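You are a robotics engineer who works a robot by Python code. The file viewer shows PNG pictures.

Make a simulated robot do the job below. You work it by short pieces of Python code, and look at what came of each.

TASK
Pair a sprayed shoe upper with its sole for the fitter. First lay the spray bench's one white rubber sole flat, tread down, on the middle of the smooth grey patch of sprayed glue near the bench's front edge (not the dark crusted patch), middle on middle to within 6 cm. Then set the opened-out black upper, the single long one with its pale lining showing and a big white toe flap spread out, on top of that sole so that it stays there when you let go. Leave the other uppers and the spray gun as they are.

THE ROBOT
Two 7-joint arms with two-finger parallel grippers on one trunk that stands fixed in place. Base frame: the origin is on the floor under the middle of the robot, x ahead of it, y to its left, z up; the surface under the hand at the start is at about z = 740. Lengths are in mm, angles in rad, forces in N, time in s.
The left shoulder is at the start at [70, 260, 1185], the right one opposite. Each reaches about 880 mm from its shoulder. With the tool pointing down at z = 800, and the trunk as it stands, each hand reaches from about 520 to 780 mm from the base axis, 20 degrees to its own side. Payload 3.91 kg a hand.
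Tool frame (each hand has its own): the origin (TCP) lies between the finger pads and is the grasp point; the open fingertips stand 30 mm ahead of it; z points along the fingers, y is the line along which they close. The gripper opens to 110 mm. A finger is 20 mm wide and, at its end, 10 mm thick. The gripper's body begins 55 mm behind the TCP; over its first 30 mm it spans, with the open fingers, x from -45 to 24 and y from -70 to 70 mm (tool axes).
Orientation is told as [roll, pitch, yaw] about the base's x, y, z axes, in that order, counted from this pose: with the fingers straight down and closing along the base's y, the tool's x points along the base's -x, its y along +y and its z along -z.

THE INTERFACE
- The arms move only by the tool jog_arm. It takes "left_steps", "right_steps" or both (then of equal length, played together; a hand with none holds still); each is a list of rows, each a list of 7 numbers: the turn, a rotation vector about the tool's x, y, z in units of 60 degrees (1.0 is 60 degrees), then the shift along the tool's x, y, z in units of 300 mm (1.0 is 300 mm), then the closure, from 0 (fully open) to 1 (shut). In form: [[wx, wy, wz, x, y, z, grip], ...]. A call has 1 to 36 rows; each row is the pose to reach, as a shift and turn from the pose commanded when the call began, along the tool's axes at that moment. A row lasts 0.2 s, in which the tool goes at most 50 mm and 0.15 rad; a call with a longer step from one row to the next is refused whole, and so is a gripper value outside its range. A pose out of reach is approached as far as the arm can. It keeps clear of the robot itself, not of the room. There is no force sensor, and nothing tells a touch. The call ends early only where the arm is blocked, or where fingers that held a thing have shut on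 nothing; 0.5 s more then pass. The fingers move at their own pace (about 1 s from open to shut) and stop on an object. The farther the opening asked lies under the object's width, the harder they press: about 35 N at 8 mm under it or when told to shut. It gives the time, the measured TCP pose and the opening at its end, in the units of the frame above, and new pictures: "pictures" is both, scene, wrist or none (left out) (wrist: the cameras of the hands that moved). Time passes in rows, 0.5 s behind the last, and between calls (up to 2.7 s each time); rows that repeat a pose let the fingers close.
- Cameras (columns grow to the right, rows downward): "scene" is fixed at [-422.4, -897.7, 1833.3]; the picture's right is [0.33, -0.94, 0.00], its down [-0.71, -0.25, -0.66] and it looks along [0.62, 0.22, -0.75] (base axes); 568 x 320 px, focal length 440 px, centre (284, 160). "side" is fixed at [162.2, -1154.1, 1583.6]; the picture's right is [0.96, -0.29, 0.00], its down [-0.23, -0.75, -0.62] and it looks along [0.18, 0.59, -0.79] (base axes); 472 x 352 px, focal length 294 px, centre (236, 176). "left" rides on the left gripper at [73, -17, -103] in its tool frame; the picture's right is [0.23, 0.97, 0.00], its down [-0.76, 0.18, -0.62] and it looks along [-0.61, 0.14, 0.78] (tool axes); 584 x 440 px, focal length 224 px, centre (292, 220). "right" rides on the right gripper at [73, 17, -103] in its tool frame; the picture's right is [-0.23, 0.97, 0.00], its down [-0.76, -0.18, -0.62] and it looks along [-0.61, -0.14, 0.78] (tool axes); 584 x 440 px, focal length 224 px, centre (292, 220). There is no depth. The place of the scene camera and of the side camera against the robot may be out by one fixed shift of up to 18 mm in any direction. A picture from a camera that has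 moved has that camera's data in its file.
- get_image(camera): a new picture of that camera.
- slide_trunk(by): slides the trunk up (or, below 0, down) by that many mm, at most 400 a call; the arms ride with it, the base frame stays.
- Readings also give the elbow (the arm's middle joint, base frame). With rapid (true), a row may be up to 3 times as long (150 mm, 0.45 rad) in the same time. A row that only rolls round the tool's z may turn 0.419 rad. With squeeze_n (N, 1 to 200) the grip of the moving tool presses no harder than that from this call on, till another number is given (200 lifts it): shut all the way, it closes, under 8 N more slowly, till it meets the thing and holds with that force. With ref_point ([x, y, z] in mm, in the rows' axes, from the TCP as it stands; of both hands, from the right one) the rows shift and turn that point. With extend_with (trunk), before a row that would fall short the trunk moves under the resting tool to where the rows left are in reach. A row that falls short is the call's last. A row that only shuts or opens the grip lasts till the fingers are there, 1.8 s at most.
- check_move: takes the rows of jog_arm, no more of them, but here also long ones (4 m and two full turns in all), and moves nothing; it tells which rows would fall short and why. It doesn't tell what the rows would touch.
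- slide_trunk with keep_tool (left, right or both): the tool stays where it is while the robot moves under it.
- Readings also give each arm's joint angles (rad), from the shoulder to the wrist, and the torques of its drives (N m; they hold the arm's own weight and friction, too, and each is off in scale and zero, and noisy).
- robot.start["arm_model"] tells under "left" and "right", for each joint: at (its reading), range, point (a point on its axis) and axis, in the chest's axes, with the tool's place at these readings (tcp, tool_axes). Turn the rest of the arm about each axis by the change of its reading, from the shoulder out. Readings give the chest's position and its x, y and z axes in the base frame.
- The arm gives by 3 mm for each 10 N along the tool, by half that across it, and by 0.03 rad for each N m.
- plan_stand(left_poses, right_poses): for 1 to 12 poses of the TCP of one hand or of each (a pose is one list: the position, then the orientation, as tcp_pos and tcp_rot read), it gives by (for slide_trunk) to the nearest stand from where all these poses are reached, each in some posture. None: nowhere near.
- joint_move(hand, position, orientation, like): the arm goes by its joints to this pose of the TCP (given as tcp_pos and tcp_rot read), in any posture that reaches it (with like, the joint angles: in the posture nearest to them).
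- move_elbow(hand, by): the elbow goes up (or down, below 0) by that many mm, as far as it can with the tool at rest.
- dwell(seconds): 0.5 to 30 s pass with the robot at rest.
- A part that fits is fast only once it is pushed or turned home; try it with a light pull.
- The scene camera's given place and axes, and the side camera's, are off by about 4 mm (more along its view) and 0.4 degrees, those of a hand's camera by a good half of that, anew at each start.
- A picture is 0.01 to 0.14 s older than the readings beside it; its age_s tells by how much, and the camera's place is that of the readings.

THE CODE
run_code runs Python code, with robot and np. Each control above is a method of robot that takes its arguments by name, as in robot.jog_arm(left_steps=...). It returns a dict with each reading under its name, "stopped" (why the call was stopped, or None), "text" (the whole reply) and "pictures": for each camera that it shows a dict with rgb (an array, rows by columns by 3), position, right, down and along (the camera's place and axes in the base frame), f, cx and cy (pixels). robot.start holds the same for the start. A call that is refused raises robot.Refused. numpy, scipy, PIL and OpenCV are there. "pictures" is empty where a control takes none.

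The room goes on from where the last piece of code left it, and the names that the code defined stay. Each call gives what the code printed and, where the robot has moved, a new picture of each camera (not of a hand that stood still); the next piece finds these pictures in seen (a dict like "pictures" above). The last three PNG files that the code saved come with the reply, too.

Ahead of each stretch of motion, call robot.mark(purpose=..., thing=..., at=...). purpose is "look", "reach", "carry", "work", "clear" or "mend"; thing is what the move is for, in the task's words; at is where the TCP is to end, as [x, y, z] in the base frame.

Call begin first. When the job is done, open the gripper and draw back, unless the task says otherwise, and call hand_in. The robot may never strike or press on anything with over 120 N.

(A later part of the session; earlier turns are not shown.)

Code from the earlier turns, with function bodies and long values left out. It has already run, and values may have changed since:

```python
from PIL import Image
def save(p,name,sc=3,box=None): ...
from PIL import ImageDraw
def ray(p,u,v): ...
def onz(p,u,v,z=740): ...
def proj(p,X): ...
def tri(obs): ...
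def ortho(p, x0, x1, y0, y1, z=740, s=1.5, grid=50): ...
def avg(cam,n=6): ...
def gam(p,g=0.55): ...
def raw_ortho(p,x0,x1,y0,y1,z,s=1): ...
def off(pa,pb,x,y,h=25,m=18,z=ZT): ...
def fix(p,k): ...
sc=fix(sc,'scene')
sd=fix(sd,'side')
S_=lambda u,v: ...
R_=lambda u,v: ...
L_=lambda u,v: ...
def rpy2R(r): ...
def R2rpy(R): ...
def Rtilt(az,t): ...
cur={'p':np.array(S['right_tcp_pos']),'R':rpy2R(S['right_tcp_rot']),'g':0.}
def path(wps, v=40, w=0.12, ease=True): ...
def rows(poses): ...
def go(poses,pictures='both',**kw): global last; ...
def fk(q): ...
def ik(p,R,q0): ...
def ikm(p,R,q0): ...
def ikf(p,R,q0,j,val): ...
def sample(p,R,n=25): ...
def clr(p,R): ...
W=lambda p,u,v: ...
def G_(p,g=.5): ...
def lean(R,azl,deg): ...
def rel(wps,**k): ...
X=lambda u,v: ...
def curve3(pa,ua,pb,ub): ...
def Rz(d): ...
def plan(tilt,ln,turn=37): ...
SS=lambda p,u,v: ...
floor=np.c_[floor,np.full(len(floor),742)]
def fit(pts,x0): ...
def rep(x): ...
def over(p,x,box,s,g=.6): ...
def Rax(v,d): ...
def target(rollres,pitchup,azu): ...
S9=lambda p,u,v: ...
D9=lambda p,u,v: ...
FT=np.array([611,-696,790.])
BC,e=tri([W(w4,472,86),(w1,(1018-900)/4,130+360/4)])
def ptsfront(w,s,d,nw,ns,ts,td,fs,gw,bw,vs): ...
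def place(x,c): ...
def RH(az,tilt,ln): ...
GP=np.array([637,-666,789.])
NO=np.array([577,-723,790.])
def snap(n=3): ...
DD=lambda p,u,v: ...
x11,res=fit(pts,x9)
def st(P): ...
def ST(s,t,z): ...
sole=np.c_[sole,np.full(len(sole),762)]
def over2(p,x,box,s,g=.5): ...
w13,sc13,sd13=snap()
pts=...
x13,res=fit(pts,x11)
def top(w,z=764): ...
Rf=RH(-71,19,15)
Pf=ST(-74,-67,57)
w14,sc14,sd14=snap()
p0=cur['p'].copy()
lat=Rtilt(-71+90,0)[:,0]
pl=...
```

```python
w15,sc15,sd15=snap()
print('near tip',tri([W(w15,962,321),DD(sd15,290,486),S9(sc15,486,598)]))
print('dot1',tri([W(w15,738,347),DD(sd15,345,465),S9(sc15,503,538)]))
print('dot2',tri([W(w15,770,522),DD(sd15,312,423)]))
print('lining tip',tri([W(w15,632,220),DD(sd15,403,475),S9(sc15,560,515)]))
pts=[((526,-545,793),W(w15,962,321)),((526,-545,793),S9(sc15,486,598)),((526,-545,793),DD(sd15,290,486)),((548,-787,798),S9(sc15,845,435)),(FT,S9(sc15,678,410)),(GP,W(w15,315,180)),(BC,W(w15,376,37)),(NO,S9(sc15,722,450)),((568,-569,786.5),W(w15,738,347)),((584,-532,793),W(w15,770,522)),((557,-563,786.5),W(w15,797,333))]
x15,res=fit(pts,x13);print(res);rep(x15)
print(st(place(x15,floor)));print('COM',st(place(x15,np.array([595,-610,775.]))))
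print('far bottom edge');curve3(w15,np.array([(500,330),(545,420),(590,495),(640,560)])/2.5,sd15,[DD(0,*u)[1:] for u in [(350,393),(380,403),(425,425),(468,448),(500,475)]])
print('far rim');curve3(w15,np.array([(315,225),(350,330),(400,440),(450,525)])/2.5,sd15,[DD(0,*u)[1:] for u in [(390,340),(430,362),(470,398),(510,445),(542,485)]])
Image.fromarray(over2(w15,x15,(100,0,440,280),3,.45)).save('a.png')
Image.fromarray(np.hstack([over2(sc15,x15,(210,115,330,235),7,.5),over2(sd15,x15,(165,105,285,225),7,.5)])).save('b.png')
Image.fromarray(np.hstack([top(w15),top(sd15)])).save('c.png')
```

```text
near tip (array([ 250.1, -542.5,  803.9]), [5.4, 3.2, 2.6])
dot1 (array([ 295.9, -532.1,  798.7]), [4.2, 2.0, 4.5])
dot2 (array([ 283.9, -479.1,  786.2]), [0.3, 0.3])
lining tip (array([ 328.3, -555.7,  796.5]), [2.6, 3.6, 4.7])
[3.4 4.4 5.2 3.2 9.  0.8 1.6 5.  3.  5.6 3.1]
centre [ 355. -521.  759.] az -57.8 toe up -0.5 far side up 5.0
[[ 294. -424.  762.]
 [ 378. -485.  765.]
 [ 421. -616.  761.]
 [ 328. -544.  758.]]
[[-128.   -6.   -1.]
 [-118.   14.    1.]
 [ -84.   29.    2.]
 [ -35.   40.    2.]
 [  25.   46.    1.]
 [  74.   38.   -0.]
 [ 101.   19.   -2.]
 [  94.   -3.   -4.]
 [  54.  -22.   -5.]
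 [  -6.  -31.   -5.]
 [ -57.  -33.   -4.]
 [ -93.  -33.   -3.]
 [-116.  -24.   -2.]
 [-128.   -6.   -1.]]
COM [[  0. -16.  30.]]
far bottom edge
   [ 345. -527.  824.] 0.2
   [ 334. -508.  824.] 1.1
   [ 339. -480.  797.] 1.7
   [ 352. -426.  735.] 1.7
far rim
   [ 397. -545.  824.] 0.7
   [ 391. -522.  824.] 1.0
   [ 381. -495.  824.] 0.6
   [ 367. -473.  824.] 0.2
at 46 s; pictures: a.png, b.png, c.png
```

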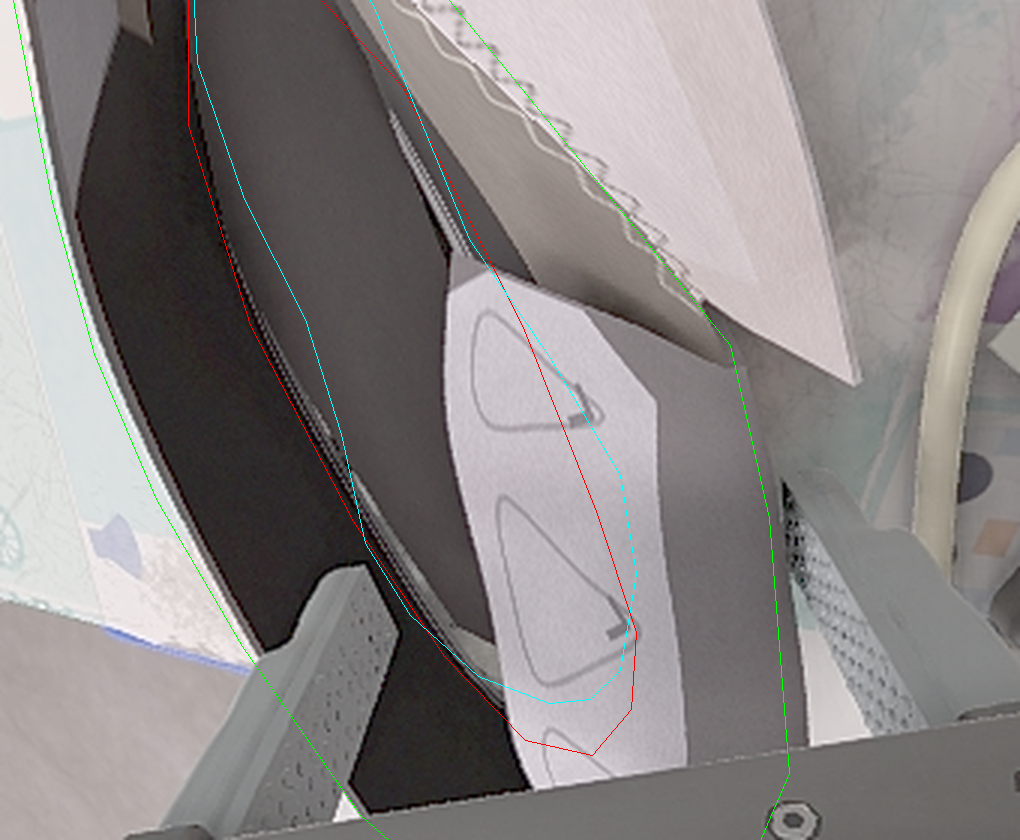

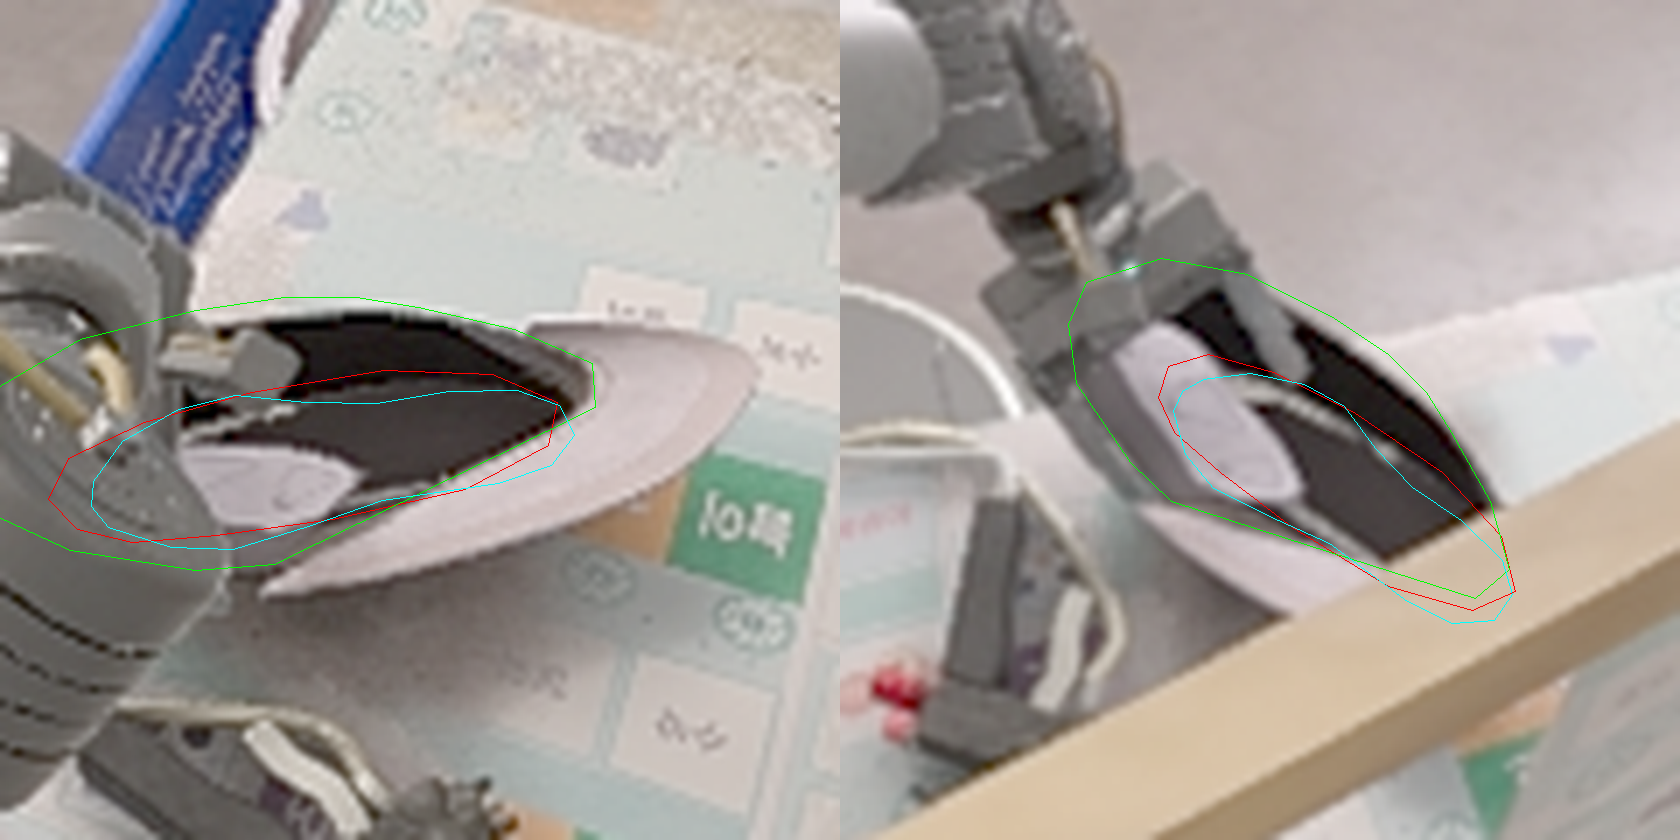

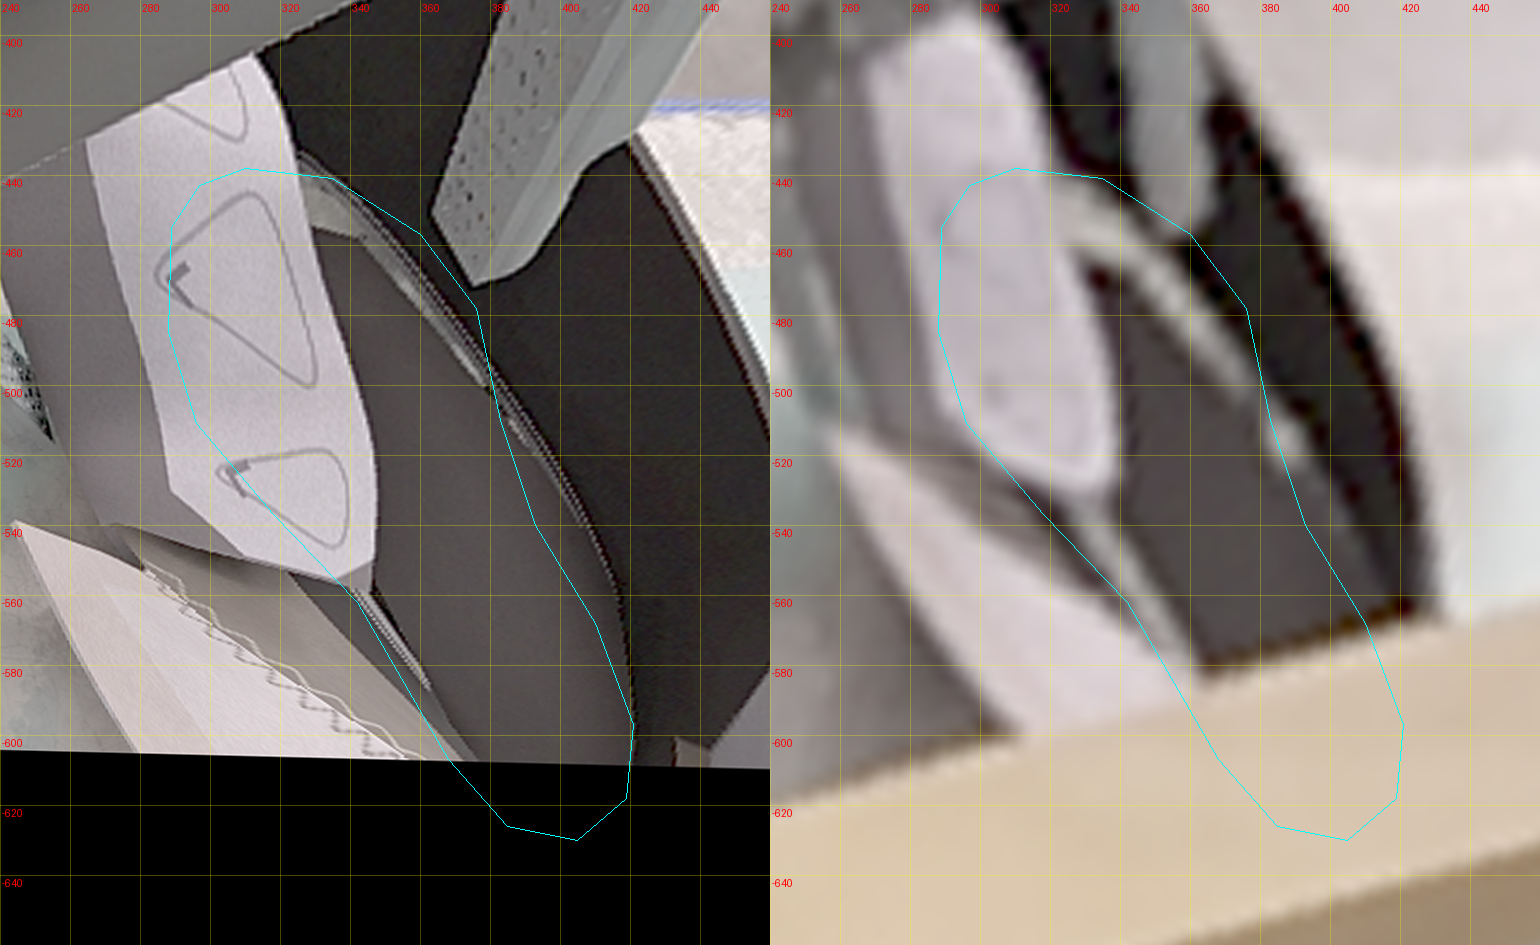

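```python
p0=cur['p'].copy()
E=p0+Rf[:,1]*10-Rf[:,2]*150;RE=RH(-71,26,20)
pl=path([(p0+Rf[:,1]*9-Rf[:,2]*14,Rf,.14),(p0+Rf[:,1]*10-Rf[:,2]*55,Rf,.08),(E,RE,0)],v=[12,26,36],w=.08)
ck=robot.check_move(right_steps=rows(pl))['text'];print(len(pl),E.round(),ck)
if ck.startswith('every'):
    robot.mark(purpose='clear',thing='opened-out black upper',at=E.tolist())
    r=go(pl)
    w16,sc16,sd16=snap()
```

```text
7 [ 225. -462.  961.] right hand would fall short: row 7 (row 7: joint 4 at its end (1 is at the shoulder); short by 15.0 mm and 0.017 rad; the last pose is in reach with the trunk moved by 50.0 mm; with extend_with the robot looks for a place from which the rows are in reach)
at 46 s; pictures: scene, side
```

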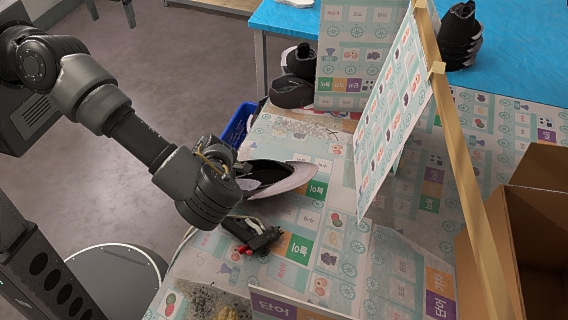

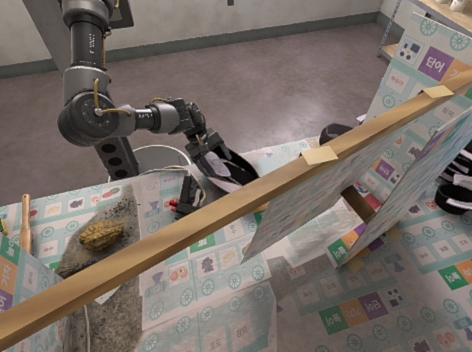

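```python
E=np.array([205,-520,960.]);RE=RH(-68,28,26)
pl=path([(p0+Rf[:,1]*9-Rf[:,2]*14,Rf,.14),(p0+Rf[:,1]*10-Rf[:,2]*55,Rf,.08),(E,RE,0)],v=[12,26,36],w=.08)
ck=robot.check_move(right_steps=rows(pl))['text'];print(len(pl),E.round(),ck)
if ck.startswith('every'):
    robot.mark(purpose='clear',thing='opened-out black upper',at=E.tolist())
    r=go(pl)
    w16,sc16,sd16=snap()
```

```text
7 [ 205. -520.  960.] every row is in reach
stopped None t 47.8 
pos [202.8, -519.8, 955.3] want [ 205. -520.  960.] rot [-0.51, 0.439, 1.725] want [-0.505  0.436  1.726] 
open 108.4 q [-1.161, 0.632, 0.661, 2.423, -0.471, -0.822, -0.929] tau [-7.53, 5.38, 4.08, 5.17, 1.3, 0.19, 0.08] elbow [-190.2, -498.2, 1193.2] chest [0.9, -0.5, 1334.3]
at 48 s; pictures: scene, right, side, a.png, b.png, c.png
```

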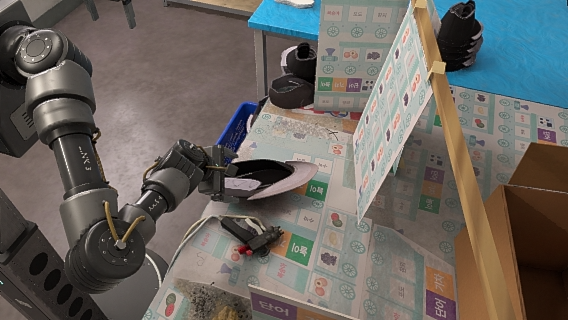

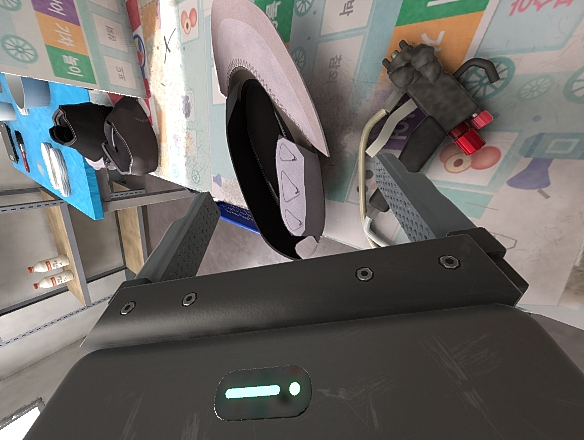

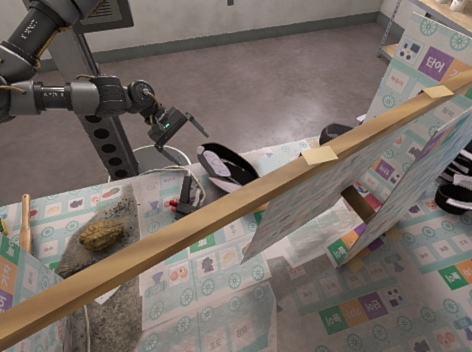

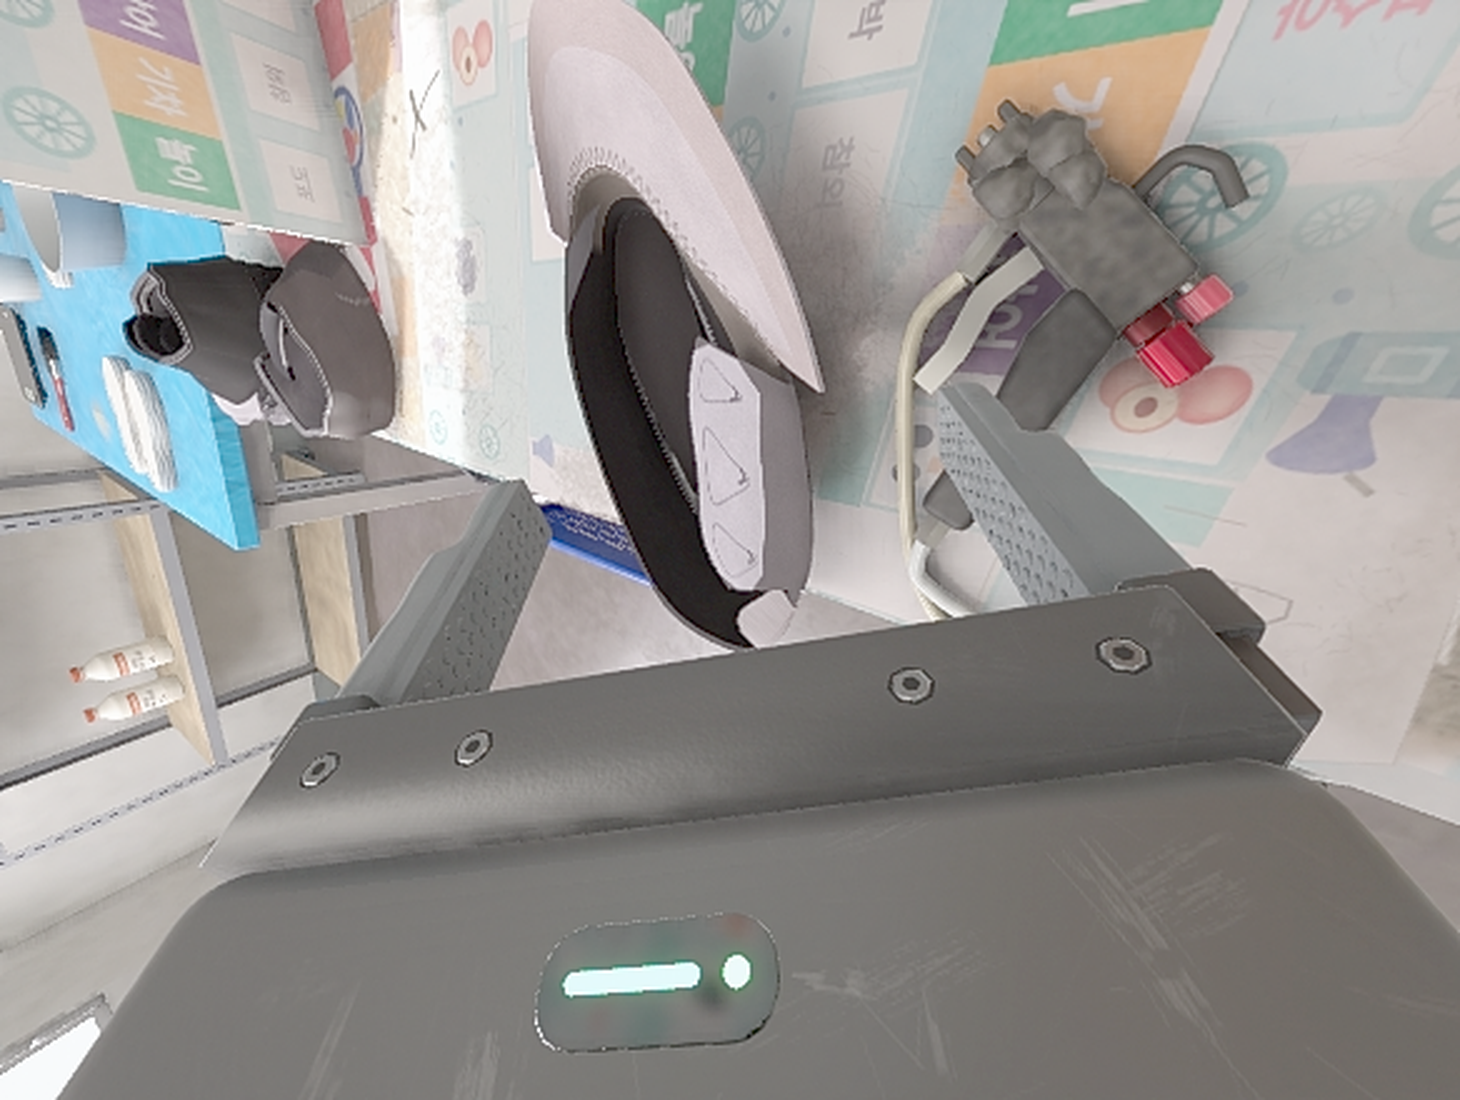

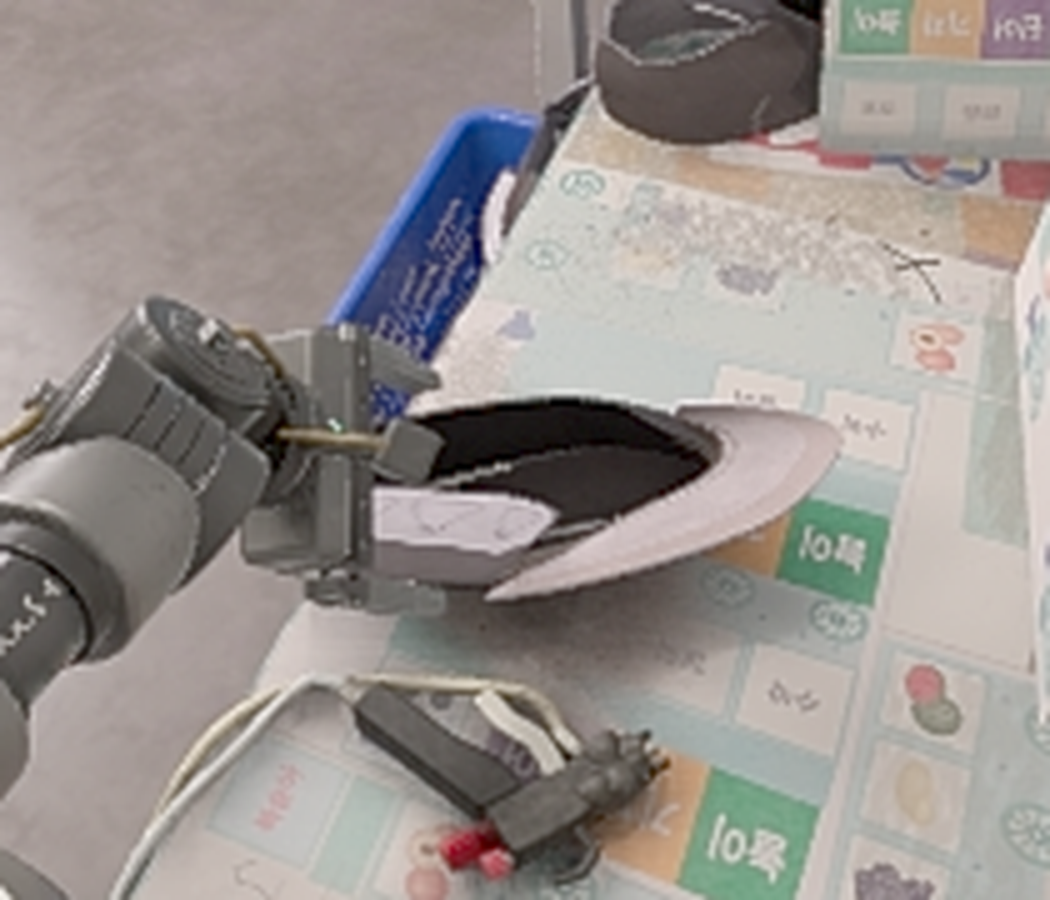

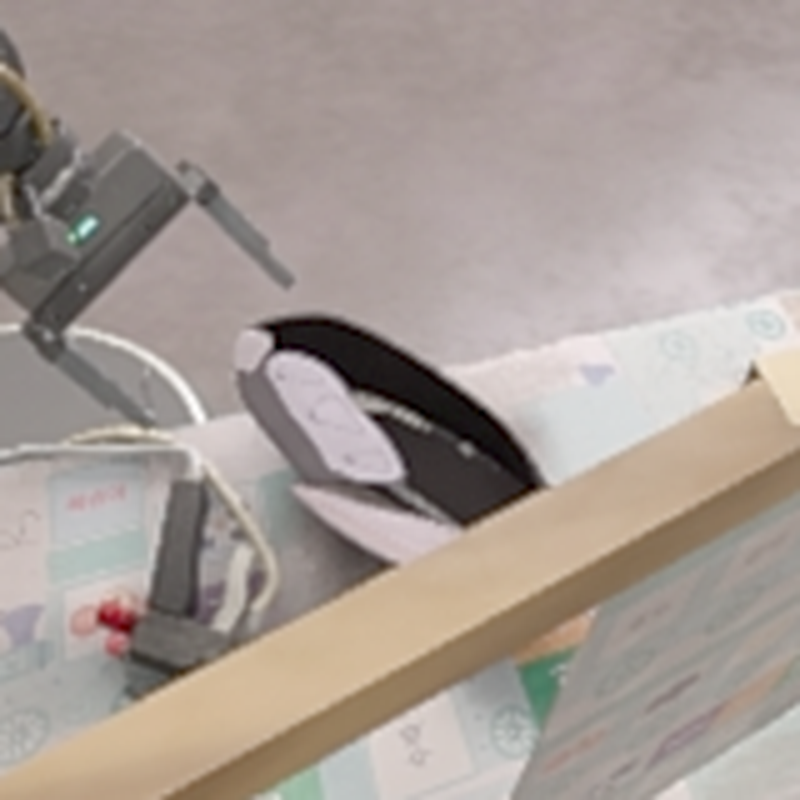

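```python
w17=avg('right',4);sc17=fix(avg('scene',4),'scene');sd17=fix(avg('side',4),'side')
def df(a,b): return np.clip(np.abs(a['rgb'].astype(int)-b['rgb'].astype(int))*3,0,255).astype(np.uint8)
print('wrist px changed',(df(w17,w16).max(2)>90).sum(),'scene upper px changed',(df(sc17,sc15)[155:205,255:322].max(2)>90).sum())
print('flap tip',tri([W(w16,822,392),DD(sd16,290,486),S9(sc16,486,598)]),'heel tab',tri([W(w16,765,620),DD(sd16,253,350)]),'far tip',tri([W(w16,566,243),S9(sc16,678,410)]))
save(df(sc17,sc),'a.png',2);save(df(sd17,sd),'b.png',2)
```

```text
wrist px changed 0 scene upper px changed 3
flap tip (array([ 253.3, -540.4,  798.5]), [2.9, 0.7, 3.0]) heel tab (array([ 257.9, -412.2,  803. ]), [1.0, 1.0]) far tip (array([ 436.8, -597.1,  788.8]), [1.0, 1.0])
at 48 s; pictures: a.png, b.png
```

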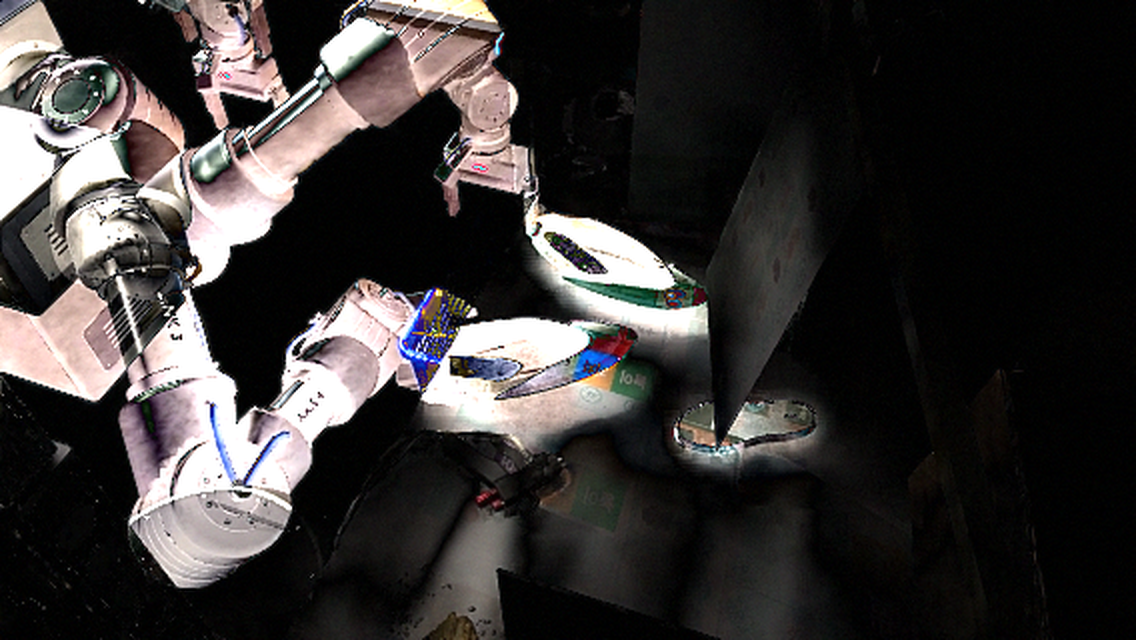

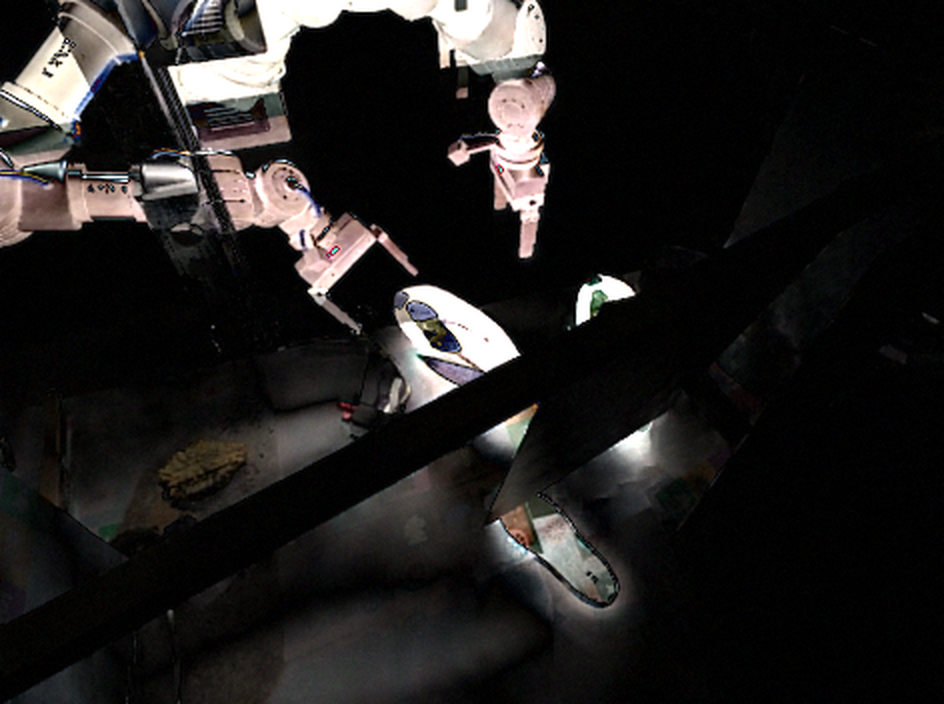

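```python
def ang(o): 
    a_,b_=ray(*o[0])[1],ray(*o[1])[1];return round(float(np.degrees(np.arccos(a_@b_))),1)
for n,o,z0 in [('flap tip',[W(w15,962,321),W(w16,822,392)],793),('dot1',[W(w15,738,347),W(w16,737,399)],786.5),('dot2',[W(w15,770,522),W(w16,744,477)],793),('lining corner',[W(w15,797,333),W(w16,762,396)],786.5),('lining tip',[W(w15,629,208),W(w16,698,337)],781),('beige',[W(w15,376,37),W(w16,605,252)],761),('grey pt',[W(w15,315,180),W(w16,570,320)],789),
 ('heel tab(side)',[W(w16,765,620),DD(sd16,253,350)],800),('far tip(scene)',[W(w16,566,243),S9(sc16,678,410)],790),
 ('dot2 scene+side',[S9(sc16,432,531),DD(sd16,311,421)],793),('flap tip scene+side',[S9(sc16,486,598),DD(sd16,290,486)],793),('lining tip scene+side',[S9(sc16,560,515),DD(sd16,403,475)],781),
 ('bench wheel',[W(w15,249,443),W(w16,490,440)],740),('trigger',[W(w15,1108,318),W(w16,931,393)],755)]:
    print(n,tri(o),'angle',ang(o),'z on bench',z0)
save(gam(w17,.4),'a.png',5,(200,60,350,270))
```

```text
flap tip (array([ 245.9, -539.5,  811.3]), [0.0, 0.0]) angle 24.6 z on bench 793
dot1 (array([ 292.3, -528.7,  808.3]), [0.2, 0.2]) angle 12.6 z on bench 786.5
dot2 (array([ 277.1, -492.2,  817.5]), [0.3, 0.3]) angle 17.4 z on bench 793
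lining corner (array([ 279.3, -532.7,  806.4]), [0.6, 0.6]) angle 15.8 z on bench 786.5
lining tip (array([ 322.4, -555.1,  805.2]), [0.2, 0.2]) angle 9.0 z on bench 781
beige (array([ 412. , -593.9,  783.2]), [0.8, 0.8]) angle 8.5 z on bench 761
grey pt (array([ 398.2, -554.5,  821.4]), [0.4, 0.4]) angle 7.0 z on bench 789
heel tab(side) (array([ 257.9, -412.2,  803. ]), [1.0, 1.0]) angle 20.8 z on bench 800
far tip(scene) (array([ 436.8, -597.1,  788.8]), [1.0, 1.0]) angle 19.1 z on bench 790
dot2 scene+side (array([ 279.5, -499.7,  813.2]), [0.2, 0.2]) angle 31.6 z on bench 793
flap tip scene+side (array([ 252.8, -543.8,  803. ]), [0.7, 0.7]) angle 32.1 z on bench 793
lining tip scene+side (array([ 326.4, -559.8,  802.7]), [3.5, 3.5]) angle 30.7 z on bench 781
bench wheel (array([ 578.5, -442.5,  743.4]), [0.1, 0.1]) angle 5.7 z on bench 740
trigger (array([ 209.3, -543.4,  758.5]), [0.4, 0.4]) angle 25.5 z on bench 755
at 48 s; pictures: a.png
```

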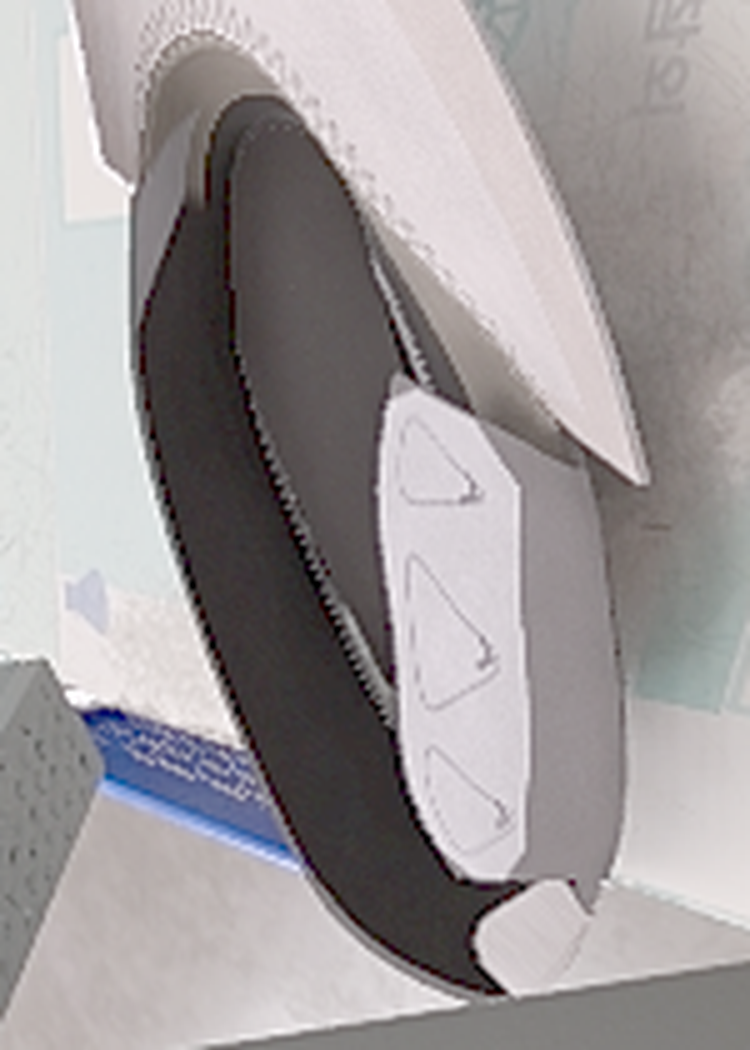

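Request:
hand_in()

```text
Handed in.
```

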